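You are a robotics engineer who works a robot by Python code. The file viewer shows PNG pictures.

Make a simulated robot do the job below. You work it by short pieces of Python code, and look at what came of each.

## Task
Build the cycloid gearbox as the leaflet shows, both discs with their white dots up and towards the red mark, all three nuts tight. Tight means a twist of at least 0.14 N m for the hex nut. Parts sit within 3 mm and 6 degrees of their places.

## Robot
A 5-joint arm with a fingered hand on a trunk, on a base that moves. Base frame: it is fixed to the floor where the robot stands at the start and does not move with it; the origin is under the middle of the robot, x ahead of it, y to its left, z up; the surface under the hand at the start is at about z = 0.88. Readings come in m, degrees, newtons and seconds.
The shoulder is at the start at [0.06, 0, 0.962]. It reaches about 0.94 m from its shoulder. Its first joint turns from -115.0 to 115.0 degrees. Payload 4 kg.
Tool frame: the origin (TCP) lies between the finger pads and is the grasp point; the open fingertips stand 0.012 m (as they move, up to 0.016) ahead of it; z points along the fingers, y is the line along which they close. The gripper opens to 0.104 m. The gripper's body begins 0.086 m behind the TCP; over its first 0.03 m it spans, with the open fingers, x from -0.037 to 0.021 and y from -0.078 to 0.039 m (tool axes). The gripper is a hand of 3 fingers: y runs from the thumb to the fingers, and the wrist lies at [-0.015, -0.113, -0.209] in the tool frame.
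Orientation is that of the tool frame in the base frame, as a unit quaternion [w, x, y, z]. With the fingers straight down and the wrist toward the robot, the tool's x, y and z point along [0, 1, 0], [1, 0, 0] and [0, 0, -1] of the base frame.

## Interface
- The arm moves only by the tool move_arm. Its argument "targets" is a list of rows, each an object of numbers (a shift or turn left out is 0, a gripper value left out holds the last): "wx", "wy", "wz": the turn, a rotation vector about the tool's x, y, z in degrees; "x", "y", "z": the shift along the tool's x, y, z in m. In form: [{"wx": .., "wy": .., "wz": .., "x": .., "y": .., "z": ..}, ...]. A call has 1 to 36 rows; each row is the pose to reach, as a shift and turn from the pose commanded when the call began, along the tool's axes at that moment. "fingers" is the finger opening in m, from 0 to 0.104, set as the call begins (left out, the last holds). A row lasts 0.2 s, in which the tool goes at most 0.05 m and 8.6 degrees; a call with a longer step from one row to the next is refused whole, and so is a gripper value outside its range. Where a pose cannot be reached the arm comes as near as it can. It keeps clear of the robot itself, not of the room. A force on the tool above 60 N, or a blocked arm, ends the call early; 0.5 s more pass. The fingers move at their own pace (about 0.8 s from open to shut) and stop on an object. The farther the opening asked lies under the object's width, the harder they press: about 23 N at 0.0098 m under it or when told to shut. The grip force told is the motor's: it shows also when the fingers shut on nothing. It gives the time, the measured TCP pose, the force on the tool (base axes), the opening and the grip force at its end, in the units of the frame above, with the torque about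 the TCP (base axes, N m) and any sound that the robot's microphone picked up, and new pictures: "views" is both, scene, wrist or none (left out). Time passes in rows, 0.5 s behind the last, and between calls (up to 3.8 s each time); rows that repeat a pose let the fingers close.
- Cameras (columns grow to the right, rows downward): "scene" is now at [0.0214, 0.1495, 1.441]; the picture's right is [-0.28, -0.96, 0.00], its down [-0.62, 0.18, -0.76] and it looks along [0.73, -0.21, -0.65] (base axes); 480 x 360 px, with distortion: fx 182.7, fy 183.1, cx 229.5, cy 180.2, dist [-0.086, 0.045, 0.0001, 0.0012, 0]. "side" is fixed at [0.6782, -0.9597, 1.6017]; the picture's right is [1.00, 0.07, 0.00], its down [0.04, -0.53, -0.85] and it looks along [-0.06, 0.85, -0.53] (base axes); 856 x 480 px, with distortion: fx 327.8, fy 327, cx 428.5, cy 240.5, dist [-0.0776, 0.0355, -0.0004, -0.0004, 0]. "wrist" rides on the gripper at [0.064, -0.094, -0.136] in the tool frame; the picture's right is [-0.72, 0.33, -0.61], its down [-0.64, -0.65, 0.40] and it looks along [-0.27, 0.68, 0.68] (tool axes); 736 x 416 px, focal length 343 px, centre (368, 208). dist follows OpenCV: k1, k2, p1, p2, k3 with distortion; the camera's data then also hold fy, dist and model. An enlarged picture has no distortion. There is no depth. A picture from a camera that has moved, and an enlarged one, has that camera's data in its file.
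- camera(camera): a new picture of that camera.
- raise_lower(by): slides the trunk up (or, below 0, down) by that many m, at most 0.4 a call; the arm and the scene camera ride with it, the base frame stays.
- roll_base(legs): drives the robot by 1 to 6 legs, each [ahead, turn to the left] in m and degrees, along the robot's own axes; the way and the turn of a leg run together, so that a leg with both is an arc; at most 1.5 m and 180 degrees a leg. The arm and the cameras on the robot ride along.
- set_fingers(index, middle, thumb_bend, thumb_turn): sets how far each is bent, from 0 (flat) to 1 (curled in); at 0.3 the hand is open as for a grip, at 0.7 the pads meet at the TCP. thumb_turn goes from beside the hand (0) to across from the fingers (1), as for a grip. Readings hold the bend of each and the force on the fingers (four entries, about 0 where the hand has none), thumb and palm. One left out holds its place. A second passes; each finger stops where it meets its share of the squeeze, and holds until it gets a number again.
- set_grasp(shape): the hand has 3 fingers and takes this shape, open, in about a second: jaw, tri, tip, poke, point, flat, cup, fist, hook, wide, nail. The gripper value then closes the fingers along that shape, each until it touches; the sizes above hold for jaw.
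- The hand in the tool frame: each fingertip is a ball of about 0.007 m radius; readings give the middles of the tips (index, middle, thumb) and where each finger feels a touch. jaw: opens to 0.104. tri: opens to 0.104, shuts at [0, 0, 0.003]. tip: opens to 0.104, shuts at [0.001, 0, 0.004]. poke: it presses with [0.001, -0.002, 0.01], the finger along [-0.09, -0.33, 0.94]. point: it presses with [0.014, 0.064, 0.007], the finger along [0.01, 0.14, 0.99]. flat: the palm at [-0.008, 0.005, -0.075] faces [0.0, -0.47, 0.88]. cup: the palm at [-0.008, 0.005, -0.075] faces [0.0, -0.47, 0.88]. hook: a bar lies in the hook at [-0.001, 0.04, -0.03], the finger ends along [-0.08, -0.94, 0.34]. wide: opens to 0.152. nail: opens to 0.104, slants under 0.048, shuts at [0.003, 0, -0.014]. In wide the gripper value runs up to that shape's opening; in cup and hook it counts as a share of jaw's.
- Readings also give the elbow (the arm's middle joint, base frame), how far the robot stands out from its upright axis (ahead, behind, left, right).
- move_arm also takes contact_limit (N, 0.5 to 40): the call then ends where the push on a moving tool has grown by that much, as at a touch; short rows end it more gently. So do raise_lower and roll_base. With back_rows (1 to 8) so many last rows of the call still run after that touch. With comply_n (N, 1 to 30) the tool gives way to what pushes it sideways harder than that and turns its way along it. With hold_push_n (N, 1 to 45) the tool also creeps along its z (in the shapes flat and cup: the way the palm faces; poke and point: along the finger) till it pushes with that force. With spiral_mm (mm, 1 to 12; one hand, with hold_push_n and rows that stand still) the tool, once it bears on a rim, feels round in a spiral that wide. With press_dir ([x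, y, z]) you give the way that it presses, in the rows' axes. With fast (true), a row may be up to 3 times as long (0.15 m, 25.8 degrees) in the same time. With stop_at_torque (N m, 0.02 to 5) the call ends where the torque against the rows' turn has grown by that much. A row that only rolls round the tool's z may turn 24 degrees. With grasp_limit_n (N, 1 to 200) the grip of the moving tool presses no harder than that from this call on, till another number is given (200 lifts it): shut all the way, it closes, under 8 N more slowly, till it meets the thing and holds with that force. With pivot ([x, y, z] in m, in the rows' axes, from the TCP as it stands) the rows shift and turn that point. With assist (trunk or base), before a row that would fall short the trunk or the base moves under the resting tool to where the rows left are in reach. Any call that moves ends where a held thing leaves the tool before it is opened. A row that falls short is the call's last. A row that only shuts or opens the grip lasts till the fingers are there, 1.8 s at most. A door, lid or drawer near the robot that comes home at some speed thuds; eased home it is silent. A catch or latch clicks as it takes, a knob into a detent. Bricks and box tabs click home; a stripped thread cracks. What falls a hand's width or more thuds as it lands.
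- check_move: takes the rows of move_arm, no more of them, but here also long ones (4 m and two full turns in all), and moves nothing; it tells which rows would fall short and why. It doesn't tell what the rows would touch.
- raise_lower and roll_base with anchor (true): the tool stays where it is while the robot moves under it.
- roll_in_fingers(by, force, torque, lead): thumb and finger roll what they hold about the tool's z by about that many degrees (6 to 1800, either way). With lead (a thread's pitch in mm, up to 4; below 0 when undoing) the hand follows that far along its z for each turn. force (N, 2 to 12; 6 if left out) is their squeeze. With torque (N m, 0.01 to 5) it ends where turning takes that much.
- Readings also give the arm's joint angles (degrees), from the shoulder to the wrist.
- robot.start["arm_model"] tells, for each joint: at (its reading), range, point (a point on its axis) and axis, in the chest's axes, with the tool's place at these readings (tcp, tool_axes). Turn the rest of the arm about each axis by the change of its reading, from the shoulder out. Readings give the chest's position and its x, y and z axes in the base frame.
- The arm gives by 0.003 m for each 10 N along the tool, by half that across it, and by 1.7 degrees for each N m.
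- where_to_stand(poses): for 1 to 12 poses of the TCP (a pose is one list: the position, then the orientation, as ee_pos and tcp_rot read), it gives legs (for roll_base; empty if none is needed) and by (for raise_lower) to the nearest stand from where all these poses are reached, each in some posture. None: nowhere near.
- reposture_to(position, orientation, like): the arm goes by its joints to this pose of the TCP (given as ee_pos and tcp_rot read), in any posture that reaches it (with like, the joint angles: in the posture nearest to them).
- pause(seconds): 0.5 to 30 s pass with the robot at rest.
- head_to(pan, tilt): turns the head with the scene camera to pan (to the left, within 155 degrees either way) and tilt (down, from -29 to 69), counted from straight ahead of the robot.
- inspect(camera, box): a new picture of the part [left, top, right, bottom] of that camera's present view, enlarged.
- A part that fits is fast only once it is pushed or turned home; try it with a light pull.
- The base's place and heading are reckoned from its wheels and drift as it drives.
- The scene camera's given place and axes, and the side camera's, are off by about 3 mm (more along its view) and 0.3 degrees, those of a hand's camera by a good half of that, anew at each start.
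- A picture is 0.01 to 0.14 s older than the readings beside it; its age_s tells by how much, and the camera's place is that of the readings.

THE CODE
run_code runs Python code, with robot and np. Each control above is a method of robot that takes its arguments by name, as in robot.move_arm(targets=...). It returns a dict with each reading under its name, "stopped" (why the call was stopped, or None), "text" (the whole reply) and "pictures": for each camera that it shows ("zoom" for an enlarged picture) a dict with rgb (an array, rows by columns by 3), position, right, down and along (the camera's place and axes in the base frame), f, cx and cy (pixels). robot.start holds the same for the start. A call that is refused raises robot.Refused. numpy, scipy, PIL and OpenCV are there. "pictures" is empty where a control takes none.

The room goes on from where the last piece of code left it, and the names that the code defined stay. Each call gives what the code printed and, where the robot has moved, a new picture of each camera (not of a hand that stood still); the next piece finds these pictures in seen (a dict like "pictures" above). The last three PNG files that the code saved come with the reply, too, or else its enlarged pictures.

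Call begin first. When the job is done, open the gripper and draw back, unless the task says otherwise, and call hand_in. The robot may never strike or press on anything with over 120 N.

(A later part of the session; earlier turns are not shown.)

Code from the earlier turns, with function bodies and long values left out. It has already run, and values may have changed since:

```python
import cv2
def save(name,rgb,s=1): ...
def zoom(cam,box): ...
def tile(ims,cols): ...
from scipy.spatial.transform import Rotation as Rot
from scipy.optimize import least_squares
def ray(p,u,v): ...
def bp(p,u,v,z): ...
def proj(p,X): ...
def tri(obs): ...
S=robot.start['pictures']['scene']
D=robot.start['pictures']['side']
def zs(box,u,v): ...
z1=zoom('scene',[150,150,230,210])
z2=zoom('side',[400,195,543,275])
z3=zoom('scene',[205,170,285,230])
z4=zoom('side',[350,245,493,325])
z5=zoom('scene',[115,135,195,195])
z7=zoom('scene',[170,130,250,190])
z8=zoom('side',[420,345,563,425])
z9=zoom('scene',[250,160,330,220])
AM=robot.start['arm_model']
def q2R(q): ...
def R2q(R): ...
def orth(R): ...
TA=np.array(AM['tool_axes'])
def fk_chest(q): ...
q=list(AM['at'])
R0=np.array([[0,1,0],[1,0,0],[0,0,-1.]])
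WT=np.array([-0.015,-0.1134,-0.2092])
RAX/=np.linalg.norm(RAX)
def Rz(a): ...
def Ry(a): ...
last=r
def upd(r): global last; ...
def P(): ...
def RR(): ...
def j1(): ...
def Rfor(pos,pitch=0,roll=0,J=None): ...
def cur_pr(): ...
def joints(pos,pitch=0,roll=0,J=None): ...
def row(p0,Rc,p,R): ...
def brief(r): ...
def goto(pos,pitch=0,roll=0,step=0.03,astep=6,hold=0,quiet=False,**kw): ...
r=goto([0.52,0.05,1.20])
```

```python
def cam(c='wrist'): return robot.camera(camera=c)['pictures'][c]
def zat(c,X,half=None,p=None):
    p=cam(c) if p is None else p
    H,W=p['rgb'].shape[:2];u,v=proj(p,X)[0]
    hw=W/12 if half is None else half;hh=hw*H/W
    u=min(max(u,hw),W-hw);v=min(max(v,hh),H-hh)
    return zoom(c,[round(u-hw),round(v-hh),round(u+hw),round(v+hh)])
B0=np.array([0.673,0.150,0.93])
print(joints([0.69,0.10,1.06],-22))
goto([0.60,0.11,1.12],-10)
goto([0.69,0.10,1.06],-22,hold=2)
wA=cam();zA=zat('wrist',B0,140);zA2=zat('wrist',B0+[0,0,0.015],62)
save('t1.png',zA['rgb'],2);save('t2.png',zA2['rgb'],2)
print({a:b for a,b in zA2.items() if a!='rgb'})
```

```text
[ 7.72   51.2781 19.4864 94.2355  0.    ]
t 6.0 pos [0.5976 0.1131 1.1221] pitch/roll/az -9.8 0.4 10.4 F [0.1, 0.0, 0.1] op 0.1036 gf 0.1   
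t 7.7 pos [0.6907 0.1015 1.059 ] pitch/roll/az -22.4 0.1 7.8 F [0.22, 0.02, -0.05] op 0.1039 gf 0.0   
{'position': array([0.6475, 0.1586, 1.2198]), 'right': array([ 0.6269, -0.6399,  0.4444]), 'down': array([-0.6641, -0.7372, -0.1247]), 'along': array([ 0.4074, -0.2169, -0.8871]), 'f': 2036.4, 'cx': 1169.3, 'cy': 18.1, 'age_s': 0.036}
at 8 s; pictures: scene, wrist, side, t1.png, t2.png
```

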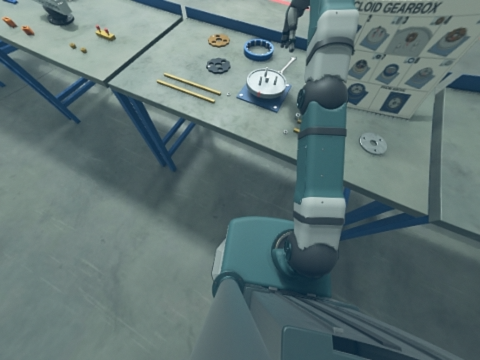

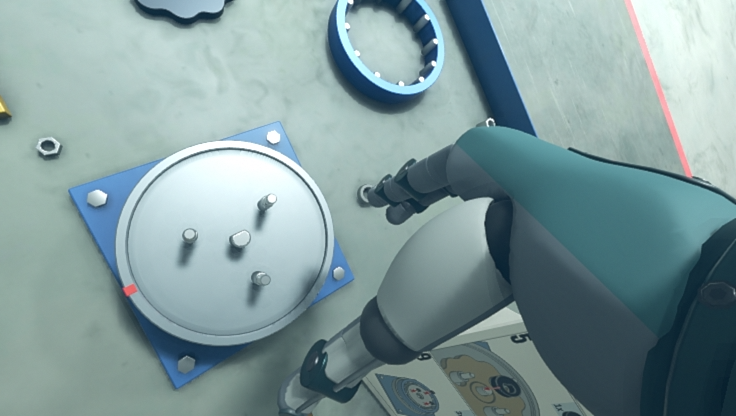

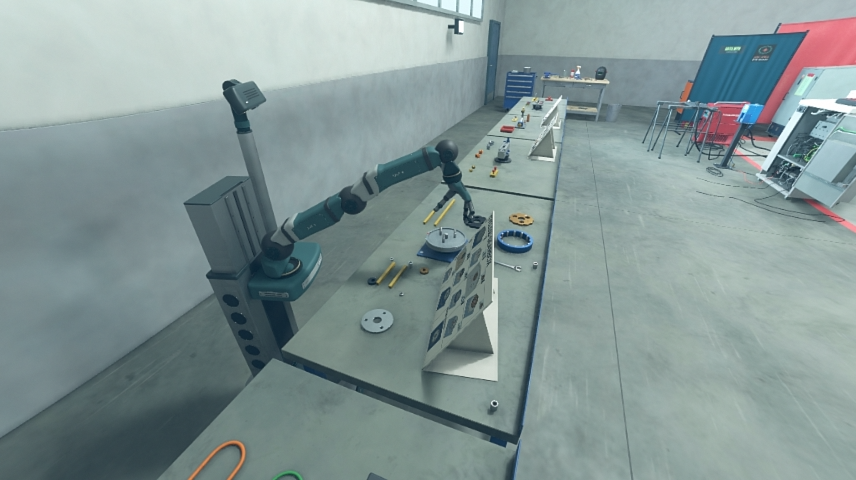

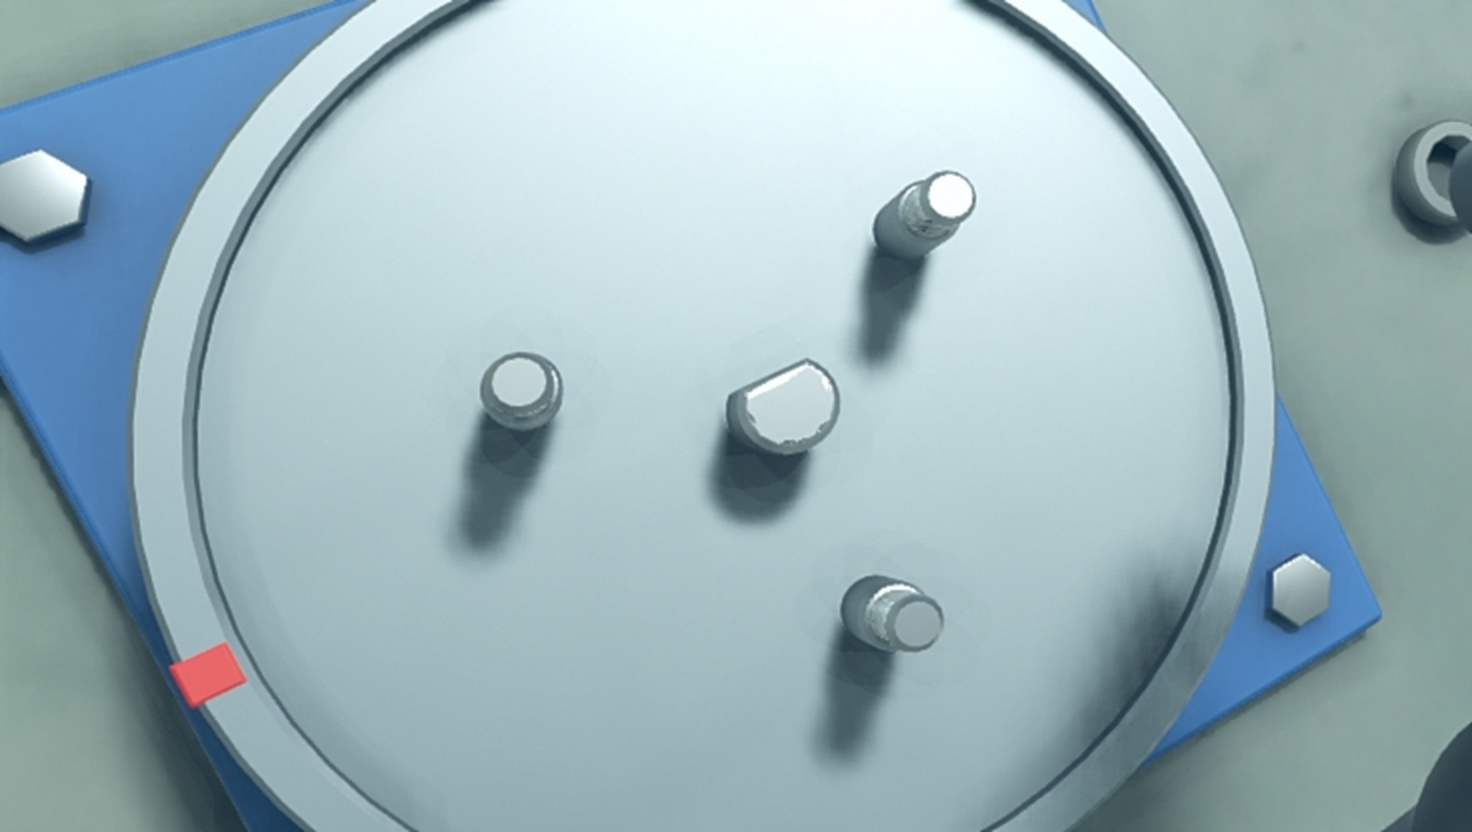

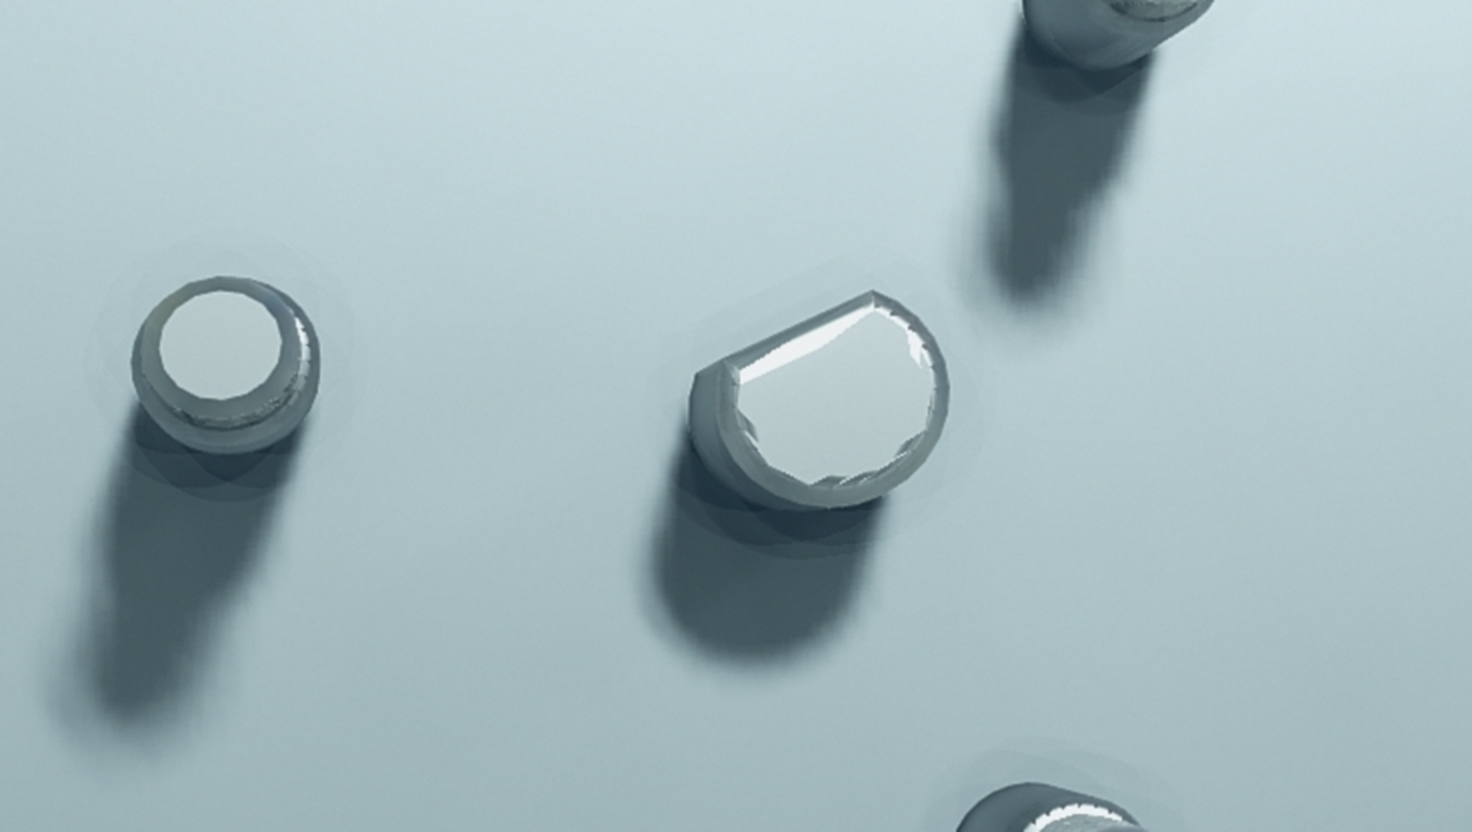

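```python
from scipy.ndimage import map_coordinates,gaussian_filter
def rect(p,c,half,n=700,grid=None):
    # top-down picture: up = +x, left = +y
    s=np.linspace(half,-half,n);X,Y=np.meshgrid(c[0]+s,c[1]+s,indexing='ij')
    uv=proj(p,np.stack([X.ravel(),Y.ravel(),np.full(n*n,c[2])],1)).astype(np.float32)-0.5
    im=cv2.remap(np.ascontiguousarray(p['rgb']),uv[:,0].reshape(n,n),uv[:,1].reshape(n,n),cv2.INTER_CUBIC)
    if grid:
        for k in range(-int(half/grid),int(half/grid)+1):
            t=int(round((half-k*grid)/(2*half)*(n-1)))
            for k2 in range(-int(half/grid),int(half/grid)+1):
                t2=int(round((half-k2*grid)/(2*half)*(n-1)))
                cv2.circle(im,(t,t2),3 if k==0 and k2==0 else 1,(255,0,0),-1)
    return im
def unrect(c,half,u,v,n=700): return np.array([c[0]+half-v*2*half/(n-1),c[1]+half-u*2*half/(n-1),c[2]])
def samp(p,X,g=None):
    uv=proj(p,X)-0.5
    if g is None: g=gaussian_filter(p['rgb'].astype(float),(1,1,0))
    return np.stack([map_coordinates(g[...,k],[uv[:,1],uv[:,0]],order=1,mode='nearest') for k in range(3)],1)
def fitc(p,c,r,w=0.0012,sign=0,arc=None,fixr=False,it=3,na=120):
    # horizontal circle at height c[2]; sign +1: brighter inside, -1: darker inside
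    g=gaussian_filter(p['rgb'].astype(float),(1,1,0));c=np.array(c,float);H,W=g.shape[:2]
    th=np.radians(np.linspace(0,360,na,endpoint=False) if arc is None else np.concatenate([np.arange(a,b,360/na) for a,b in arc]))
    for k in range(it):
        ds=np.linspace(-w,w,61)
        X=np.stack([c[0]+np.outer(np.cos(th),r+ds),c[1]+np.outer(np.sin(th),r+ds),np.full((len(th),61),c[2])],-1)
        I=samp(p,X.reshape(-1,3),g).reshape(len(th),61,3);G=np.gradient(I,axis=1)
        sc=np.linalg.norm(G,axis=2) if sign==0 else -sign*G.sum(2)
        j=sc.argmax(1);m=sc.max(1);E=X[np.arange(len(th)),j,:2]
        uv=proj(p,X[np.arange(len(th)),j]);ok=(j>0)&(j<60)&(m>0.2*np.median(m))&(uv[:,0]>3)&(uv[:,0]<W-3)&(uv[:,1]>3)&(uv[:,1]<H-3)
        E=E[ok]
        f=lambda v:(np.linalg.norm(E-v[:2],axis=1)-(r if fixr else v[2]))*1e3
        s=least_squares(f,[c[0],c[1],r],loss='cauchy',f_scale=0.08,x_scale=1e-3)
        c[:2]=s.x[:2];r=r if fixr else s.x[2];w=max(w*0.6,0.0005) if w>0.0005 else w
    res=np.abs(f(s.x))
    return c,r,float((res<0.15).sum()/len(th))
def circ(c,r,n=90):
    t=np.linspace(0,2*np.pi,n);return np.stack([c[0]+r*np.cos(t),c[1]+r*np.sin(t),np.full(n,c[2])],1)
def draw(p,curves,s=2,col=(255,0,0),dots=True):
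    im=cv2.resize(np.ascontiguousarray(p['rgb']),None,fx=s,fy=s,interpolation=cv2.INTER_CUBIC)
    for C in curves:
        for u,v in proj(p,C)*s-0.5:
            if abs(u)<1e4 and abs(v)<1e4: cv2.circle(im,(int(round(u*16)),int(round(v*16))),16,col,-1,cv2.LINE_AA,4)
    return im
def snap(X,half=None,c='wrist'):
    z=zat(c,X,half);z=dict(z);z['tp']=P();z['tR']=RR();return z
pins0=[np.array(v) for v in ([0.7067,0.1576,0.964],[0.6501,0.1752,0.964],[0.6633,0.1181,0.964])]
views=[]
def addview():
    upd(robot.pause(seconds=0.5));views.append([snap(x) for x in pins0])
addview()
for pos,pi,ro in [([0.64,0.12,1.04],-10,0),([0.63,0.12,1.02],0,0),([0.60,0.09,1.02],0,0),([0.63,0.16,1.04],0,-25),([0.63,0.11,1.05],-5,25),([0.63,0.10,1.03],18,0),([0.59,0.10,1.10],0,0)]:
    goto(pos,pi,ro,hold=1);addview()
save('t1.png',tile([z['rgb'][:,168:568] for v in views[:4] for z in v],6))
save('t2.png',tile([z['rgb'][:,168:568] for v in views[4:] for z in v],6))
```

```text
t 9.9 pos [0.6407 0.1171 1.0414] pitch/roll/az -9.9 0.1 10.0 F [0.3, 0.3, 0.0] op 0.1039 gf 0.2   
t 11.3 pos [0.629  0.1215 1.0177] pitch/roll/az -0.0 -0.1 10.7 F [-0.2, 0.1, 0.0] op 0.1039 gf 0.1   
t 12.8 pos [0.6001 0.0911 1.0207] pitch/roll/az -0.0 0.2 8.1 F [0.0, 0.3, -0.6] op 0.1039 gf 0.0   
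t 14.9 pos [0.6308 0.1585 1.041 ] pitch/roll/az 0.2 -25.0 15.8 F [-0.3, 0.2, -0.4] op 0.1039 gf 0.1   
t 18.2 pos [0.6313 0.1095 1.049 ] pitch/roll/az -4.9 25.0 8.1 F [-0.1, -0.2, 0.2] op 0.1039 gf 0.1   
t 21.1 pos [0.6285 0.1021 1.0313] pitch/roll/az 18.0 0.3 8.8 F [0.2, 0.9, 0.4] op 0.1039 gf 0.1   
t 23.0 pos [0.5911 0.0983 1.0996] pitch/roll/az -0.0 -0.4 9.0 F [-0.3, -0.6, 0.9] op 0.1039 gf 0.0
at 23 s; pictures: scene, wrist, side
```

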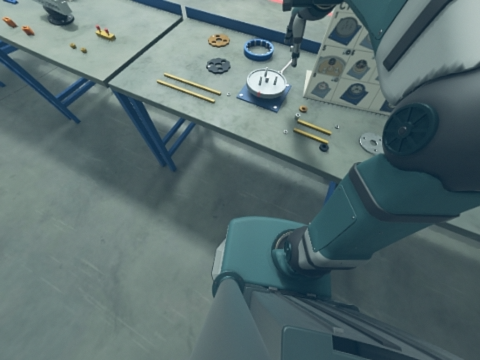

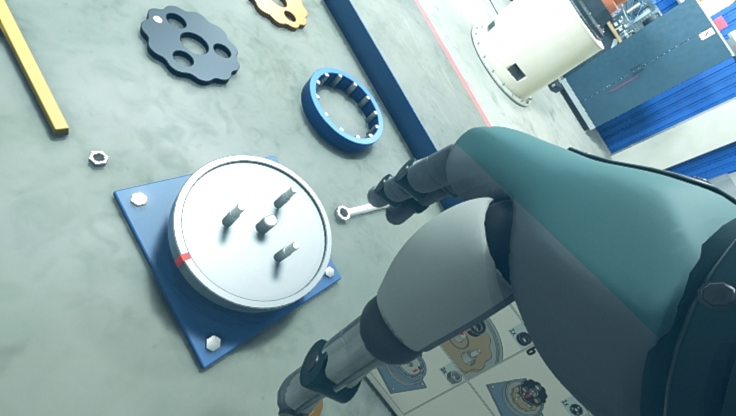

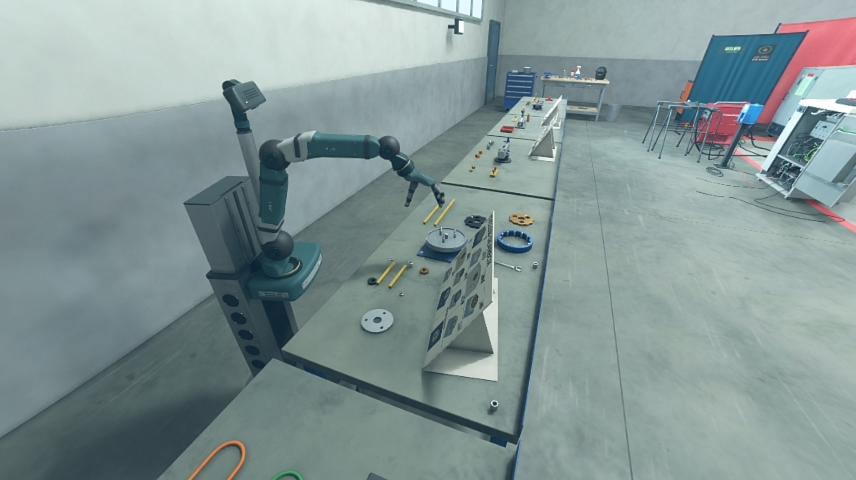

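```python
import os;print(os.getcwd(),[f for f in os.listdir('.') if f.startswith('t')])
save('a.png',tile([rect(z,x,0.012,240,0.005) for v in views for z,x in zip(v,pins0)],6))
```

```text
/workdir/runs/start0 ['t3.png', 't2.png', 't1.png']
at 23 s; pictures: a.png
```

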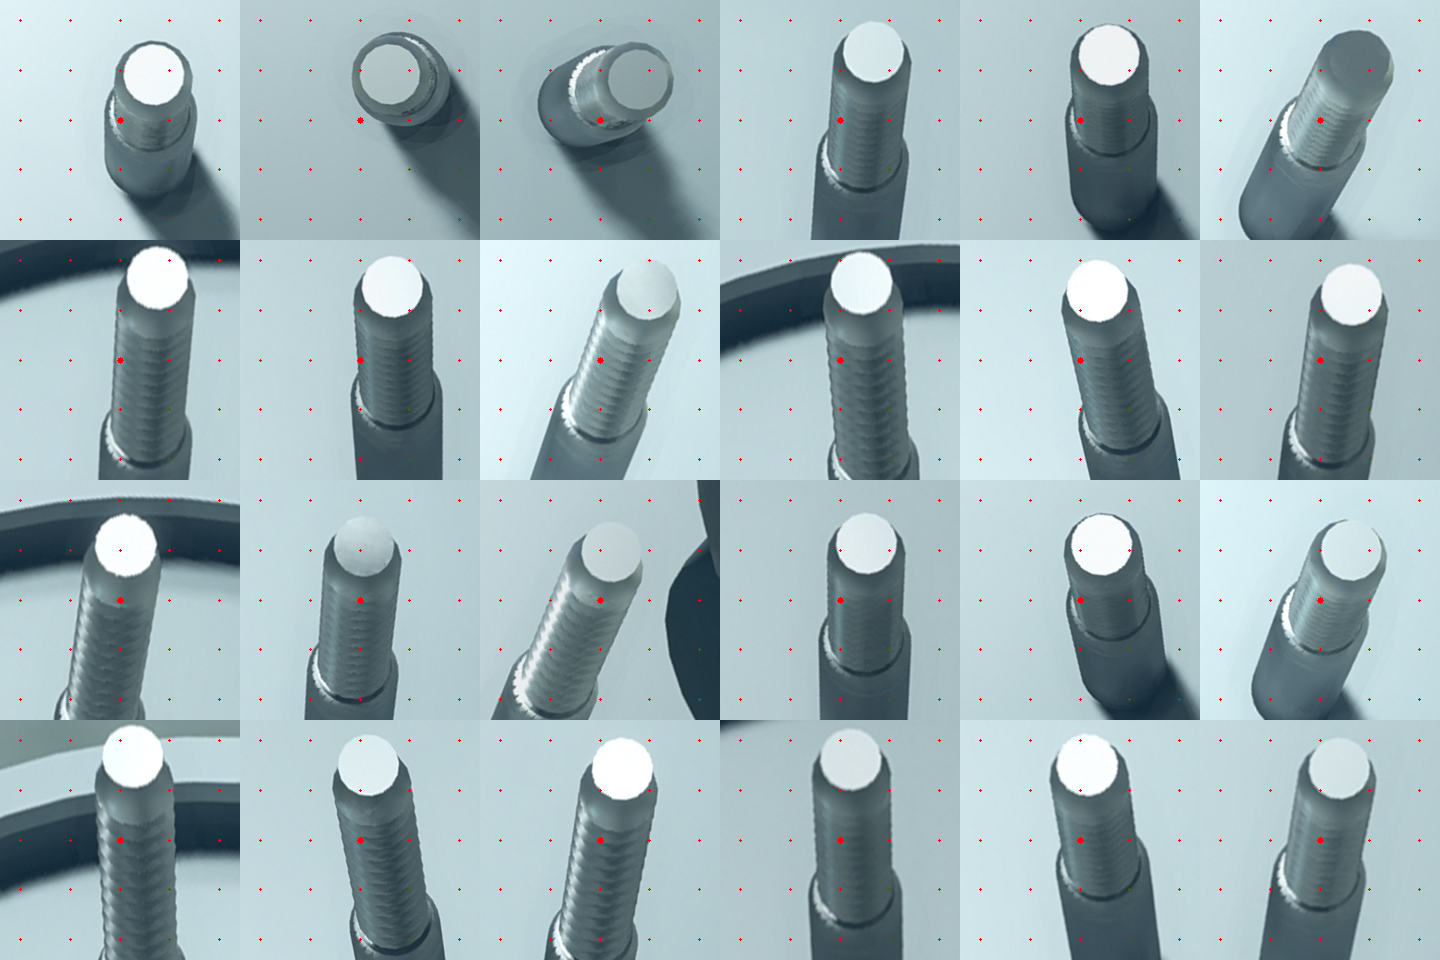

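```python
ini=[(153,74),(389,74),(636,76),(873,52),(1108,55),(1357,60),(157,278),(392,286),(647,290),(861,283),(1097,291),(1351,294),(126,545),(364,546),(611,551),(866,543),(1101,544),(1351,550),(132,756),(368,765),(622,768),(850,760),(1087,765),(1339,768)]
obs=[]
for k,(u,v) in enumerate(ini):
    z=views[k//3][k%3];c=unrect(pins0[k%3],0.012,u%240,v%240,240)
    c2,r_,q_=fitc(z,c,0.003,0.0005,1)
    if q_>0.7: obs.append((k%3,z,proj(z,c2)[0],k//3))
    print(k,c2,round(r_*1e3,2),round(q_,2))
for v in views:
    z=v[0];print(z['tR'].T@(z['position']-z['tp']), z['tR'].T@z['along'])
def corr(z,x):
    z2=dict(z);Rc=np.stack([z['right'],z['down'],z['along']],1)
    Rn=Rc@Rot.from_rotvec(x[3:6]).as_matrix()
    z2['position']=np.array(z['position'])+Rc@x[:3];z2['right'],z2['down'],z2['along']=Rn.T
    return z2
def resid(x,prior=True):
    o=[]
    for i,z,uv,_ in obs:
        z2=corr(z,x);X=x[6+3*i:9+3*i];d=(X-z2['position'])@z2['along']
        o+=list((proj(z2,X)[0]-uv)*d/z['f']*1e3/0.3)
    return np.array(o+list(x[:3]/0.002)+list(x[3:6]/np.radians(0.2)))
s=least_squares(resid,np.r_[np.zeros(6),np.concatenate(pins0)],x_scale=1e-3)
print(s.x[:3]*1e3,np.degrees(s.x[3:6]),s.x[6:].reshape(3,3));print(np.sqrt(np.diag(np.linalg.inv(s.jac.T@s.jac)))*1e3)
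print((resid(s.x)[:-6]*0.3).reshape(-1,2).round(2).T)
```

```text
0 [0.7112 0.1542 0.964 ] 3.02 1.0
1 [0.6547 0.1722 0.964 ] 3.0 1.0
2 [0.6674 0.1143 0.964 ] 2.99 1.0
3 [0.7135 0.1542 0.964 ] 3.03 0.94
4 [0.6566 0.1723 0.964 ] 3.02 1.0
5 [0.6692 0.1144 0.964 ] 2.69 0.48
6 [0.7149 0.1538 0.964 ] 3.09 0.99
7 [0.6575 0.1719 0.964 ] 3.05 1.0
8 [0.6704 0.1134 0.964 ] 3.01 0.61
9 [0.7144 0.1554 0.964 ] 3.06 0.97
10 [0.657  0.1735 0.964 ] 3.06 1.0
11 [0.6699 0.1149 0.964 ] 3.04 1.0
12 [0.7122 0.157  0.964 ] 3.06 0.99
13 [0.6555 0.1748 0.964 ] 3.0 0.66
14 [0.6681 0.1169 0.964 ] 2.98 0.59
15 [0.7124 0.1549 0.964 ] 3.02 1.0
16 [0.6556 0.173  0.964 ] 3.02 1.0
17 [0.6683 0.115  0.964 ] 2.99 0.85
18 [0.7151 0.1563 0.964 ] 3.07 0.98
19 [0.6576 0.1744 0.964 ] 3.03 0.76
20 [0.6704 0.1159 0.964 ] 3.07 1.0
21 [0.7148 0.1565 0.964 ] 3.04 0.97
22 [0.6576 0.1745 0.964 ] 3.06 0.97
23 [0.6705 0.1162 0.964 ] 3.01 0.69
[ 0.0624 -0.0934 -0.1355] [-0.2701  0.683   0.6786]
[ 0.0643 -0.0931 -0.1356] [-0.2685  0.6845  0.6777]
[ 0.0627 -0.0931 -0.1377] [-0.2672  0.6838  0.679 ]
[ 0.0631 -0.0944 -0.1366] [-0.2668  0.6855  0.6774]
[ 0.0646 -0.0931 -0.1349] [-0.2664  0.6861  0.677 ]
[ 0.0653 -0.0942 -0.1346] [-0.2698  0.6847  0.677 ]
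[ 0.0643 -0.0936 -0.1348] [-0.269   0.6845  0.6775]
[ 0.0651 -0.0933 -0.1357] [-0.268   0.6848  0.6777]
[-1.7948 -2.6181 -1.07  ] [-0.6829  0.1863 -0.315 ] [[0.7096 0.1554 0.9665]
 [0.6534 0.1732 0.967 ]
 [0.6658 0.1159 0.9668]]
[0.6546 0.6802 0.7458 2.1796 2.1072 2.0996 0.4685 0.3695 0.4764 0.4055 0.3732 0.4677 0.4138 0.3809 0.4954]
[[-0.32 -0.47 -0.66 -0.94 -0.82 -1.28 -0.9   0.1   0.41 -0.13  1.27  0.35  0.46  0.19  0.78  1.21  0.77 -0.17  0.13]
 [-0.91 -0.74 -0.73 -0.16 -0.08 -0.24 -0.27 -0.09 -0.16 -0.09  0.92 -0.13  0.01  0.12  0.47  0.49  0.53  0.55  0.48]]
at 23 s; pictures: none, as the robot has not moved
```

```python
goto([0.55,0.30,1.12],-10)
r=upd(robot.head_to(pan=-45,tilt=55));sA=r['pictures']['scene'];save('a.png',sA['rgb'],2)
r=upd(robot.raise_lower(by=-0.0)) if False else None
goto([0.58,-0.05,1.03],-20,hold=1)
oc=np.array([0.601,-0.012,0.89]);zo=snap(oc);s1=snap([0.549,0.015,0.90])
goto([0.44,-0.12,1.03],-20,hold=1)
bc=np.array([0.428,-0.084,0.89]);zb=snap(bc)
goto([0.47,-0.30,1.05],-20,hold=1)
cv_=np.array([0.482,-0.269,0.885]);zc=snap(cv_,140)
save('b.png',tile([rect(zo,oc,0.025,480,0.005),rect(zb,bc,0.025,480,0.005),rect(zc,cv_,0.055,480,0.01)],3))
r=upd(robot.head_to(pan=35,tilt=50));sB=r['pictures']['scene'];save('c.png',sB['rgb'],2)
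```

```text
t 25.4 pos [0.548  0.2975 1.1217] pitch/roll/az -9.8 -0.1 30.0 F [0.2, -0.1, -0.1] op 0.1039 gf 0.0   
t 30.3 pos [ 0.5815 -0.0488  1.0265] pitch/roll/az -20.5 -0.2 -6.9 F [-0.6, 0.0, 0.5] op 0.1039 gf 0.1   
t 32.1 pos [ 0.4422 -0.1193  1.0295] pitch/roll/az -20.1 0.1 -19.5 F [-0.2, -0.6, 0.9] op 0.1039 gf 0.0   
t 34.1 pos [ 0.4708 -0.3021  1.0478] pitch/roll/az -20.5 -0.3 -38.0 F [-0.3, -0.8, -0.8] op 0.1039 gf 0.0
at 36 s; pictures: scene, wrist, side, a.png, b.png, c.png
```

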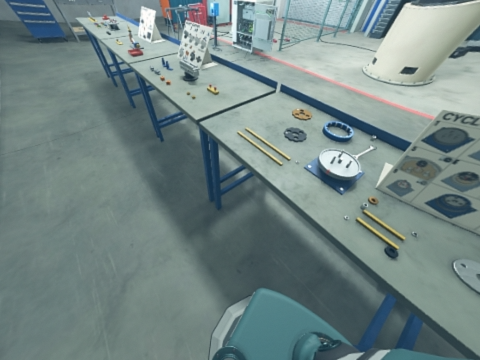

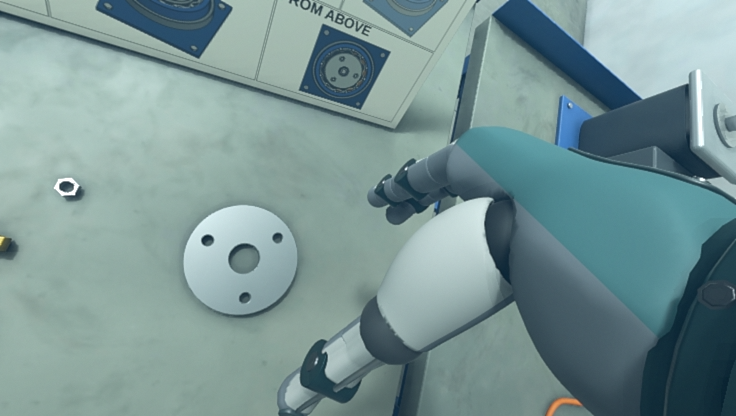

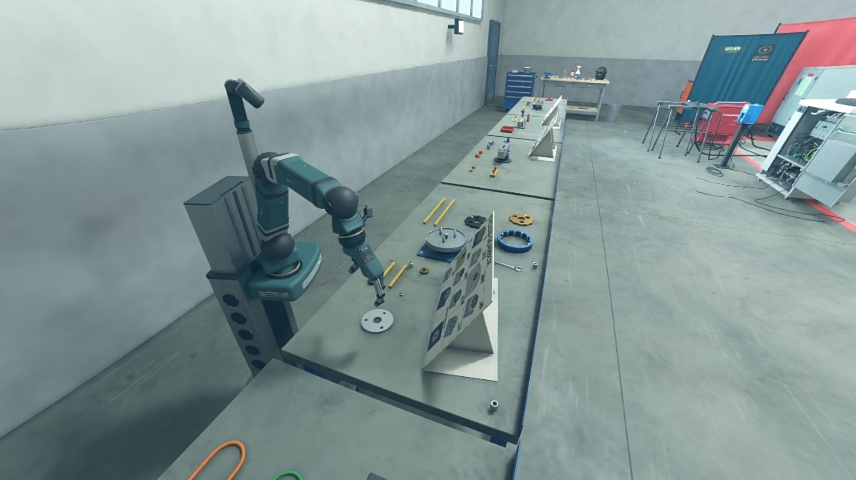

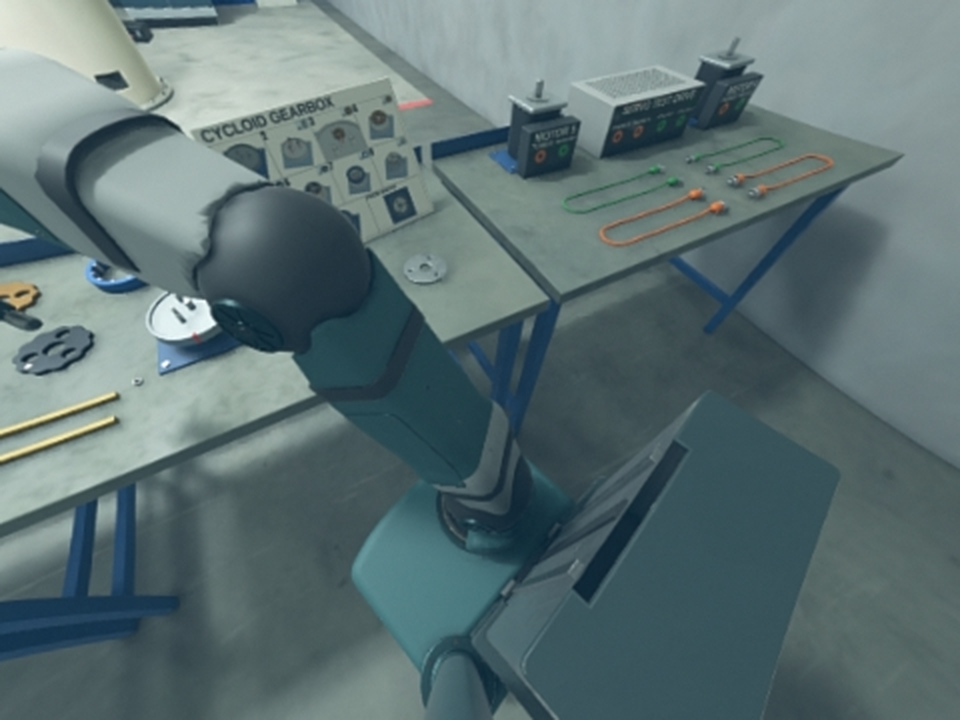

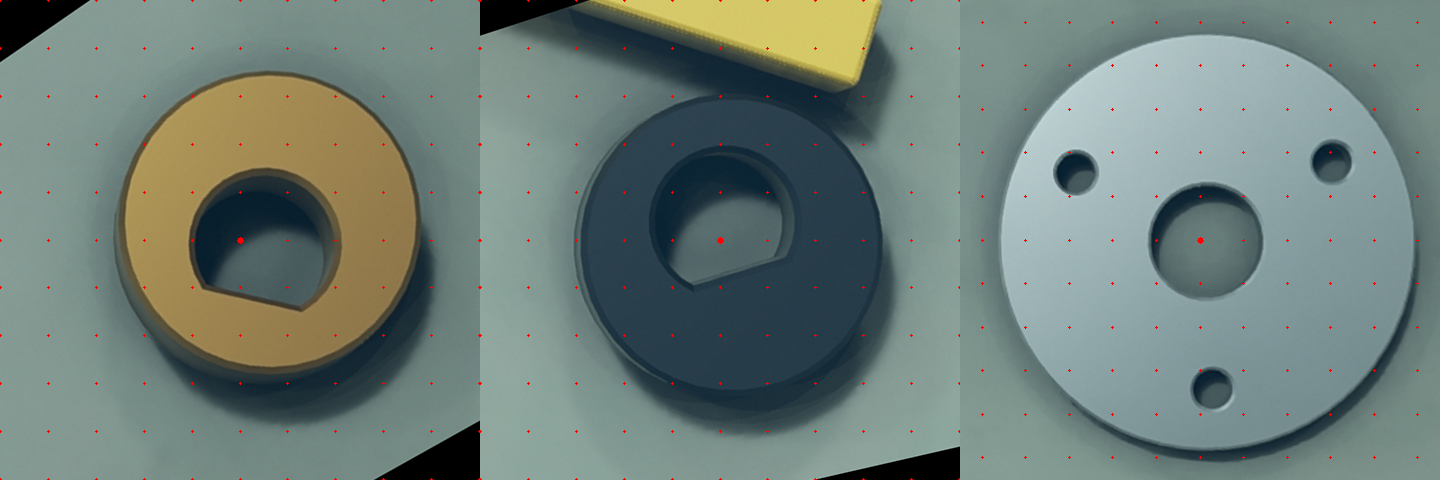

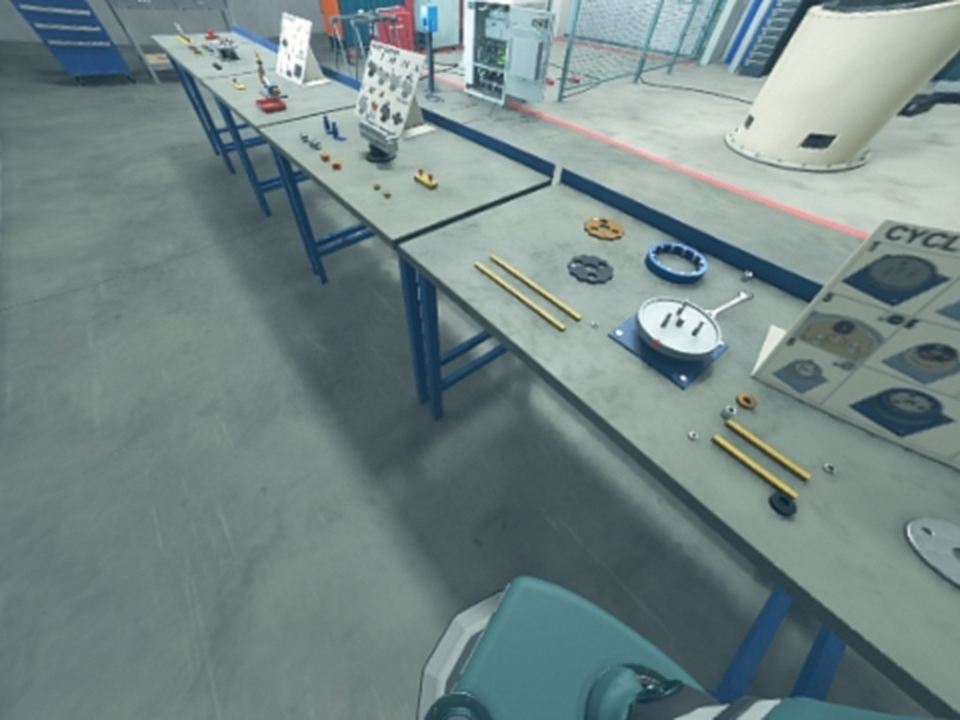

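```python
TH=-17.5
nU=np.array([np.cos(np.radians(TH)),np.sin(np.radians(TH))]);nW=np.array([-nU[1],nU[0]])
def uw(X): return np.array([np.array(X)[:2]@nU,np.array(X)[:2]@nW])
def xy(u,w): return u*nU+w*nW
print('left legs',uw(bp(sB,437/2,417/2,0)),uw(bp(sB,423/2,402/2,0)))
print('table corners',uw(bp(sB,400/2,247/2,.88)),uw(bp(sB,553/2,185/2,.88)),uw(bp(sA,549/2,299/2,.88)),uw(bp(sA,562/2,296/2,.88)),uw(bp(sA,903/2,155/2,.88)))
print('right leg top',uw(bp(sA,510/2,328/2,.78)),uw(bp(sA,545/2,316/2,.80)))
print('far right leg',uw(bp(sA,708/2,332/2,0)),'wall',uw(bp(sA,708/2,328/2,0)),uw(bp(sA,950/2,465/2,0)))
print('motor1',uw(bp(sA,525/2,178/2,.88)),uw(bp(sA,492/2,157/2,.88)))
for n_,X in dict(s3=[0.7996,-0.5243],s2=[1.011,0.041],ring=[.969,.207],od=[1.024,.417],bd=[.812,.375],base=[.6763,.1482],lfR=[.6245,-.427],lfL=[.68,-.002]).items(): print(n_,uw(X))
for az in (-10,0,10,20):
    R=Rz(az)@R0
    try:
        r=robot.where_to_stand(poses=[[0.80,-0.524,0.895]+R2q(R),[0.80,-0.524,1.0]+R2q(R)]);print(az,r['text'])
    except Exception as e: print(e)
save('a.png',zoom('side',[200,280,400,480])['rgb'])
print('base edge',bp(sB,422/2,680/2,0.25),bp(sB,450/2,620/2,0.25),bp(sB,503/2,591/2,0.25))
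print('shelf',bp(sB,520/2,578/2,0.84))
```

```text
left legs [0.3843 0.9508] [0.3794 1.0564]
table corners [0.3329 0.9799] [0.9398 0.9885] [ 0.3412 -0.2972] [ 0.3359 -0.3267] [ 0.3412 -1.5886]
right leg top [ 0.3782 -0.2387] [ 0.3585 -0.3179]
far right leg [ 0.3987 -1.5719] wall [ 0.4175 -1.5941] [-0.5067 -1.8324]
motor1 [ 0.7672 -0.5227] [ 0.9183 -0.5024]
s3 [ 0.9203 -0.2596]
s2 [0.9519 0.3431]
ring [0.8619 0.4888]
od [0.8512 0.7056]
bd [0.6617 0.6018]
base [0.6004 0.3447]
lfR [ 0.724  -0.2194]
lfL [0.6491 0.2026]
-10 legs: None
by: None
0 legs: None
by: None
10 legs: None
by: None
20 legs: None
by: None
base edge [-0.0904  0.2651  0.25  ] [0.0505 0.2804 0.25  ] [0.1912 0.1983 0.25  ]
shelf [0.1248 0.196  0.84  ]
at 36 s; pictures: scene, wrist, side, a.png
```

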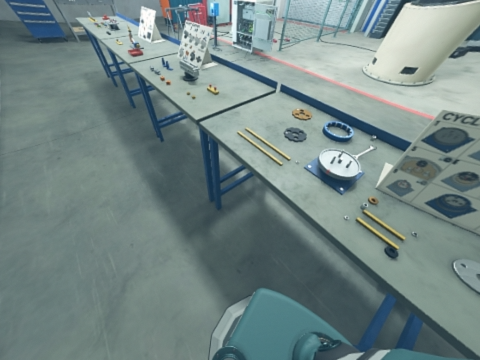

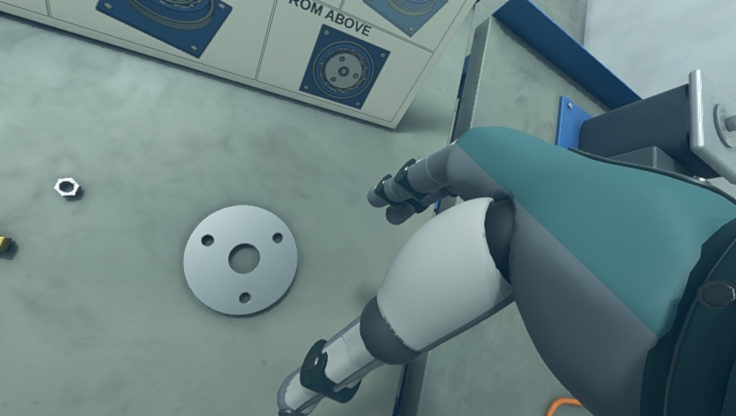

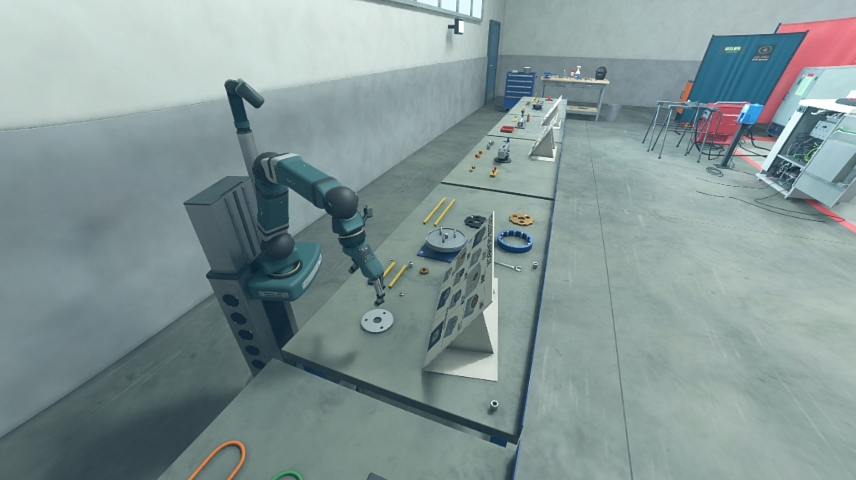

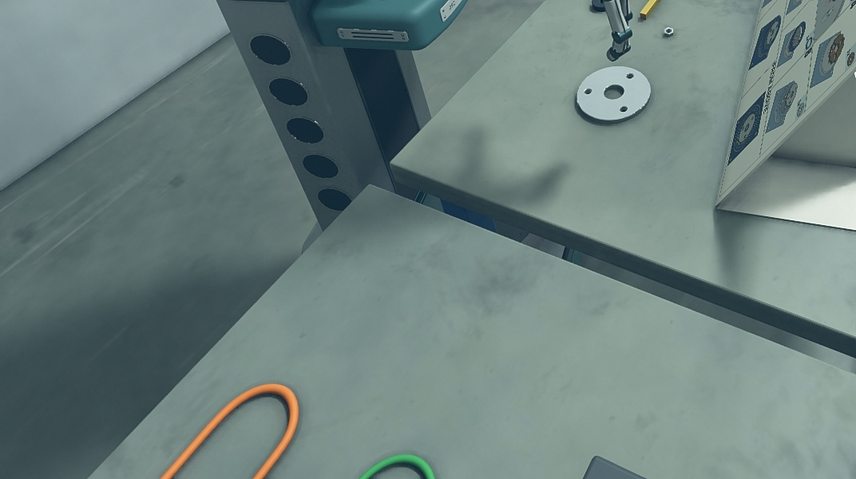

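```python
goto([0.50,-0.05,1.08],0)
r=upd(robot.raise_lower(by=0.2));brief(r);print(r['chest position'],r['stands out'])
def fing(o,n=3,**kw):
    r=upd(robot.move_arm(targets=[dict(x=0)]*n,fingers=o,**kw));return r
ims=[];ims2=[]
for sh in ('tri','tip','nail'):
    upd(robot.set_grasp(shape=sh))
    for o in (0.10,0.06,0.032,0.015):
        r=fing(o);print(sh,o,r['opening'],r['fingertips'],r['bend'],np.array(r['ee_pos']))
    ims.append(cam()['rgb']);ims2.append(zat('side',P()+[0,0,0.05],72)['rgb'][:,200:656])
save('a.png',tile(ims,2));save('b.png',tile(ims2,3));save('c.png',rect(s1,[0.549,0.015,0.90],0.04,600,0.005))
```

```text
t 38.3 pos [ 0.5007 -0.0503  1.0819] pitch/roll/az 0.5 0.1 -8.4 F [-0.5, -0.2, -0.5] op 0.1039 gf 0.0   
t 41.3 pos [ 0.4995 -0.0497  1.2816] pitch/roll/az 0.6 0.1 -8.4 F [0.0, -0.2, -1.5] op 0.1039 gf 0.1   
[0.0, -0.0001, 1.1593] [0.575, 0.286, 0.326, 0.326]
tri 0.1 0.0959 [[0.0088, 0.054, 0.004], [-0.0087, 0.0572, 0.0036], [0.001, -0.0576, 0.0018]] [0.33, 0.31, 0.35, 0.97] [ 0.4994 -0.0498  1.282 ]
tri 0.06 0.0606 [[0.0097, 0.0376, 0.004], [-0.0086, 0.037, 0.0032], [-0.0001, -0.0381, 0.0031]] [0.47, 0.47, 0.47, 1.0] [ 0.4994 -0.0498  1.2821]
tri 0.032 0.0322 [[0.0095, 0.0227, 0.0036], [-0.0093, 0.0233, 0.0037], [-0.0003, -0.0244, 0.0034]] [0.58, 0.58, 0.58, 1.0] [ 0.4994 -0.0498  1.2821]
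tri 0.015 0.0157 [[0.0091, 0.0144, 0.0042], [-0.009, 0.0154, 0.0042], [-0.0001, -0.0149, 0.0026]] [0.64, 0.64, 0.64, 1.0] [ 0.4994 -0.0498  1.2821]
tip 0.1 0.0953 [[0.0005, 0.056, 0.0028], [-0.0087, -0.0027, -0.0472], [-0.0001, -0.0579, 0.0027]] [0.32, 0.93, 0.35, 0.97] [ 0.4994 -0.0498  1.2821]
tip 0.06 0.0604 [[0.0001, 0.0363, 0.0035], [-0.0091, -0.0051, -0.0467], [-0.0006, -0.0378, 0.0026]] [0.46, 0.93, 0.47, 1.0] [ 0.4994 -0.0498  1.2821]
tip 0.032 0.0318 [[0.0006, 0.0225, 0.0039], [-0.0091, -0.0051, -0.0467], [0.0004, -0.023, 0.0033]] [0.57, 0.93, 0.57, 1.0] [ 0.4994 -0.0498  1.2821]
tip 0.015 0.0153 [[0.0007, 0.0138, 0.0042], [-0.0091, -0.0051, -0.0467], [-0.0001, -0.0145, 0.0027]] [0.64, 0.93, 0.64, 1.0] [ 0.4994 -0.0498  1.2821]
nail 0.1 0.0937 [[0.0, 0.0523, 0.004], [-0.0089, -0.0037, -0.0469], [0.0001, -0.0562, 0.0022]] [0.34, 0.93, 0.35, 0.97] [ 0.4994 -0.0498  1.2821]
nail 0.06 0.06 [[0.0002, 0.0365, -0.0047], [-0.0083, -0.0046, -0.047], [-0.0001, -0.0369, -0.0059]] [0.51, 0.93, 0.38, 1.0] [ 0.4994 -0.0498  1.2821]
nail 0.032 0.0317 [[0.0017, 0.0231, -0.0134], [-0.0083, -0.0046, -0.047], [0.001, -0.0246, -0.0152]] [0.7, 0.93, 0.5, 1.0] [ 0.4994 -0.0498  1.2821]
nail 0.015 0.0154 [[0.003, 0.0151, -0.0133], [-0.0083, -0.0046, -0.047], [0.0018, -0.0157, -0.0146]] [0.73, 0.93, 0.5, 1.0] [ 0.4994 -0.0498  1.2821]
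at 64 s; pictures: scene, wrist, side, a.png, b.png, c.png
```

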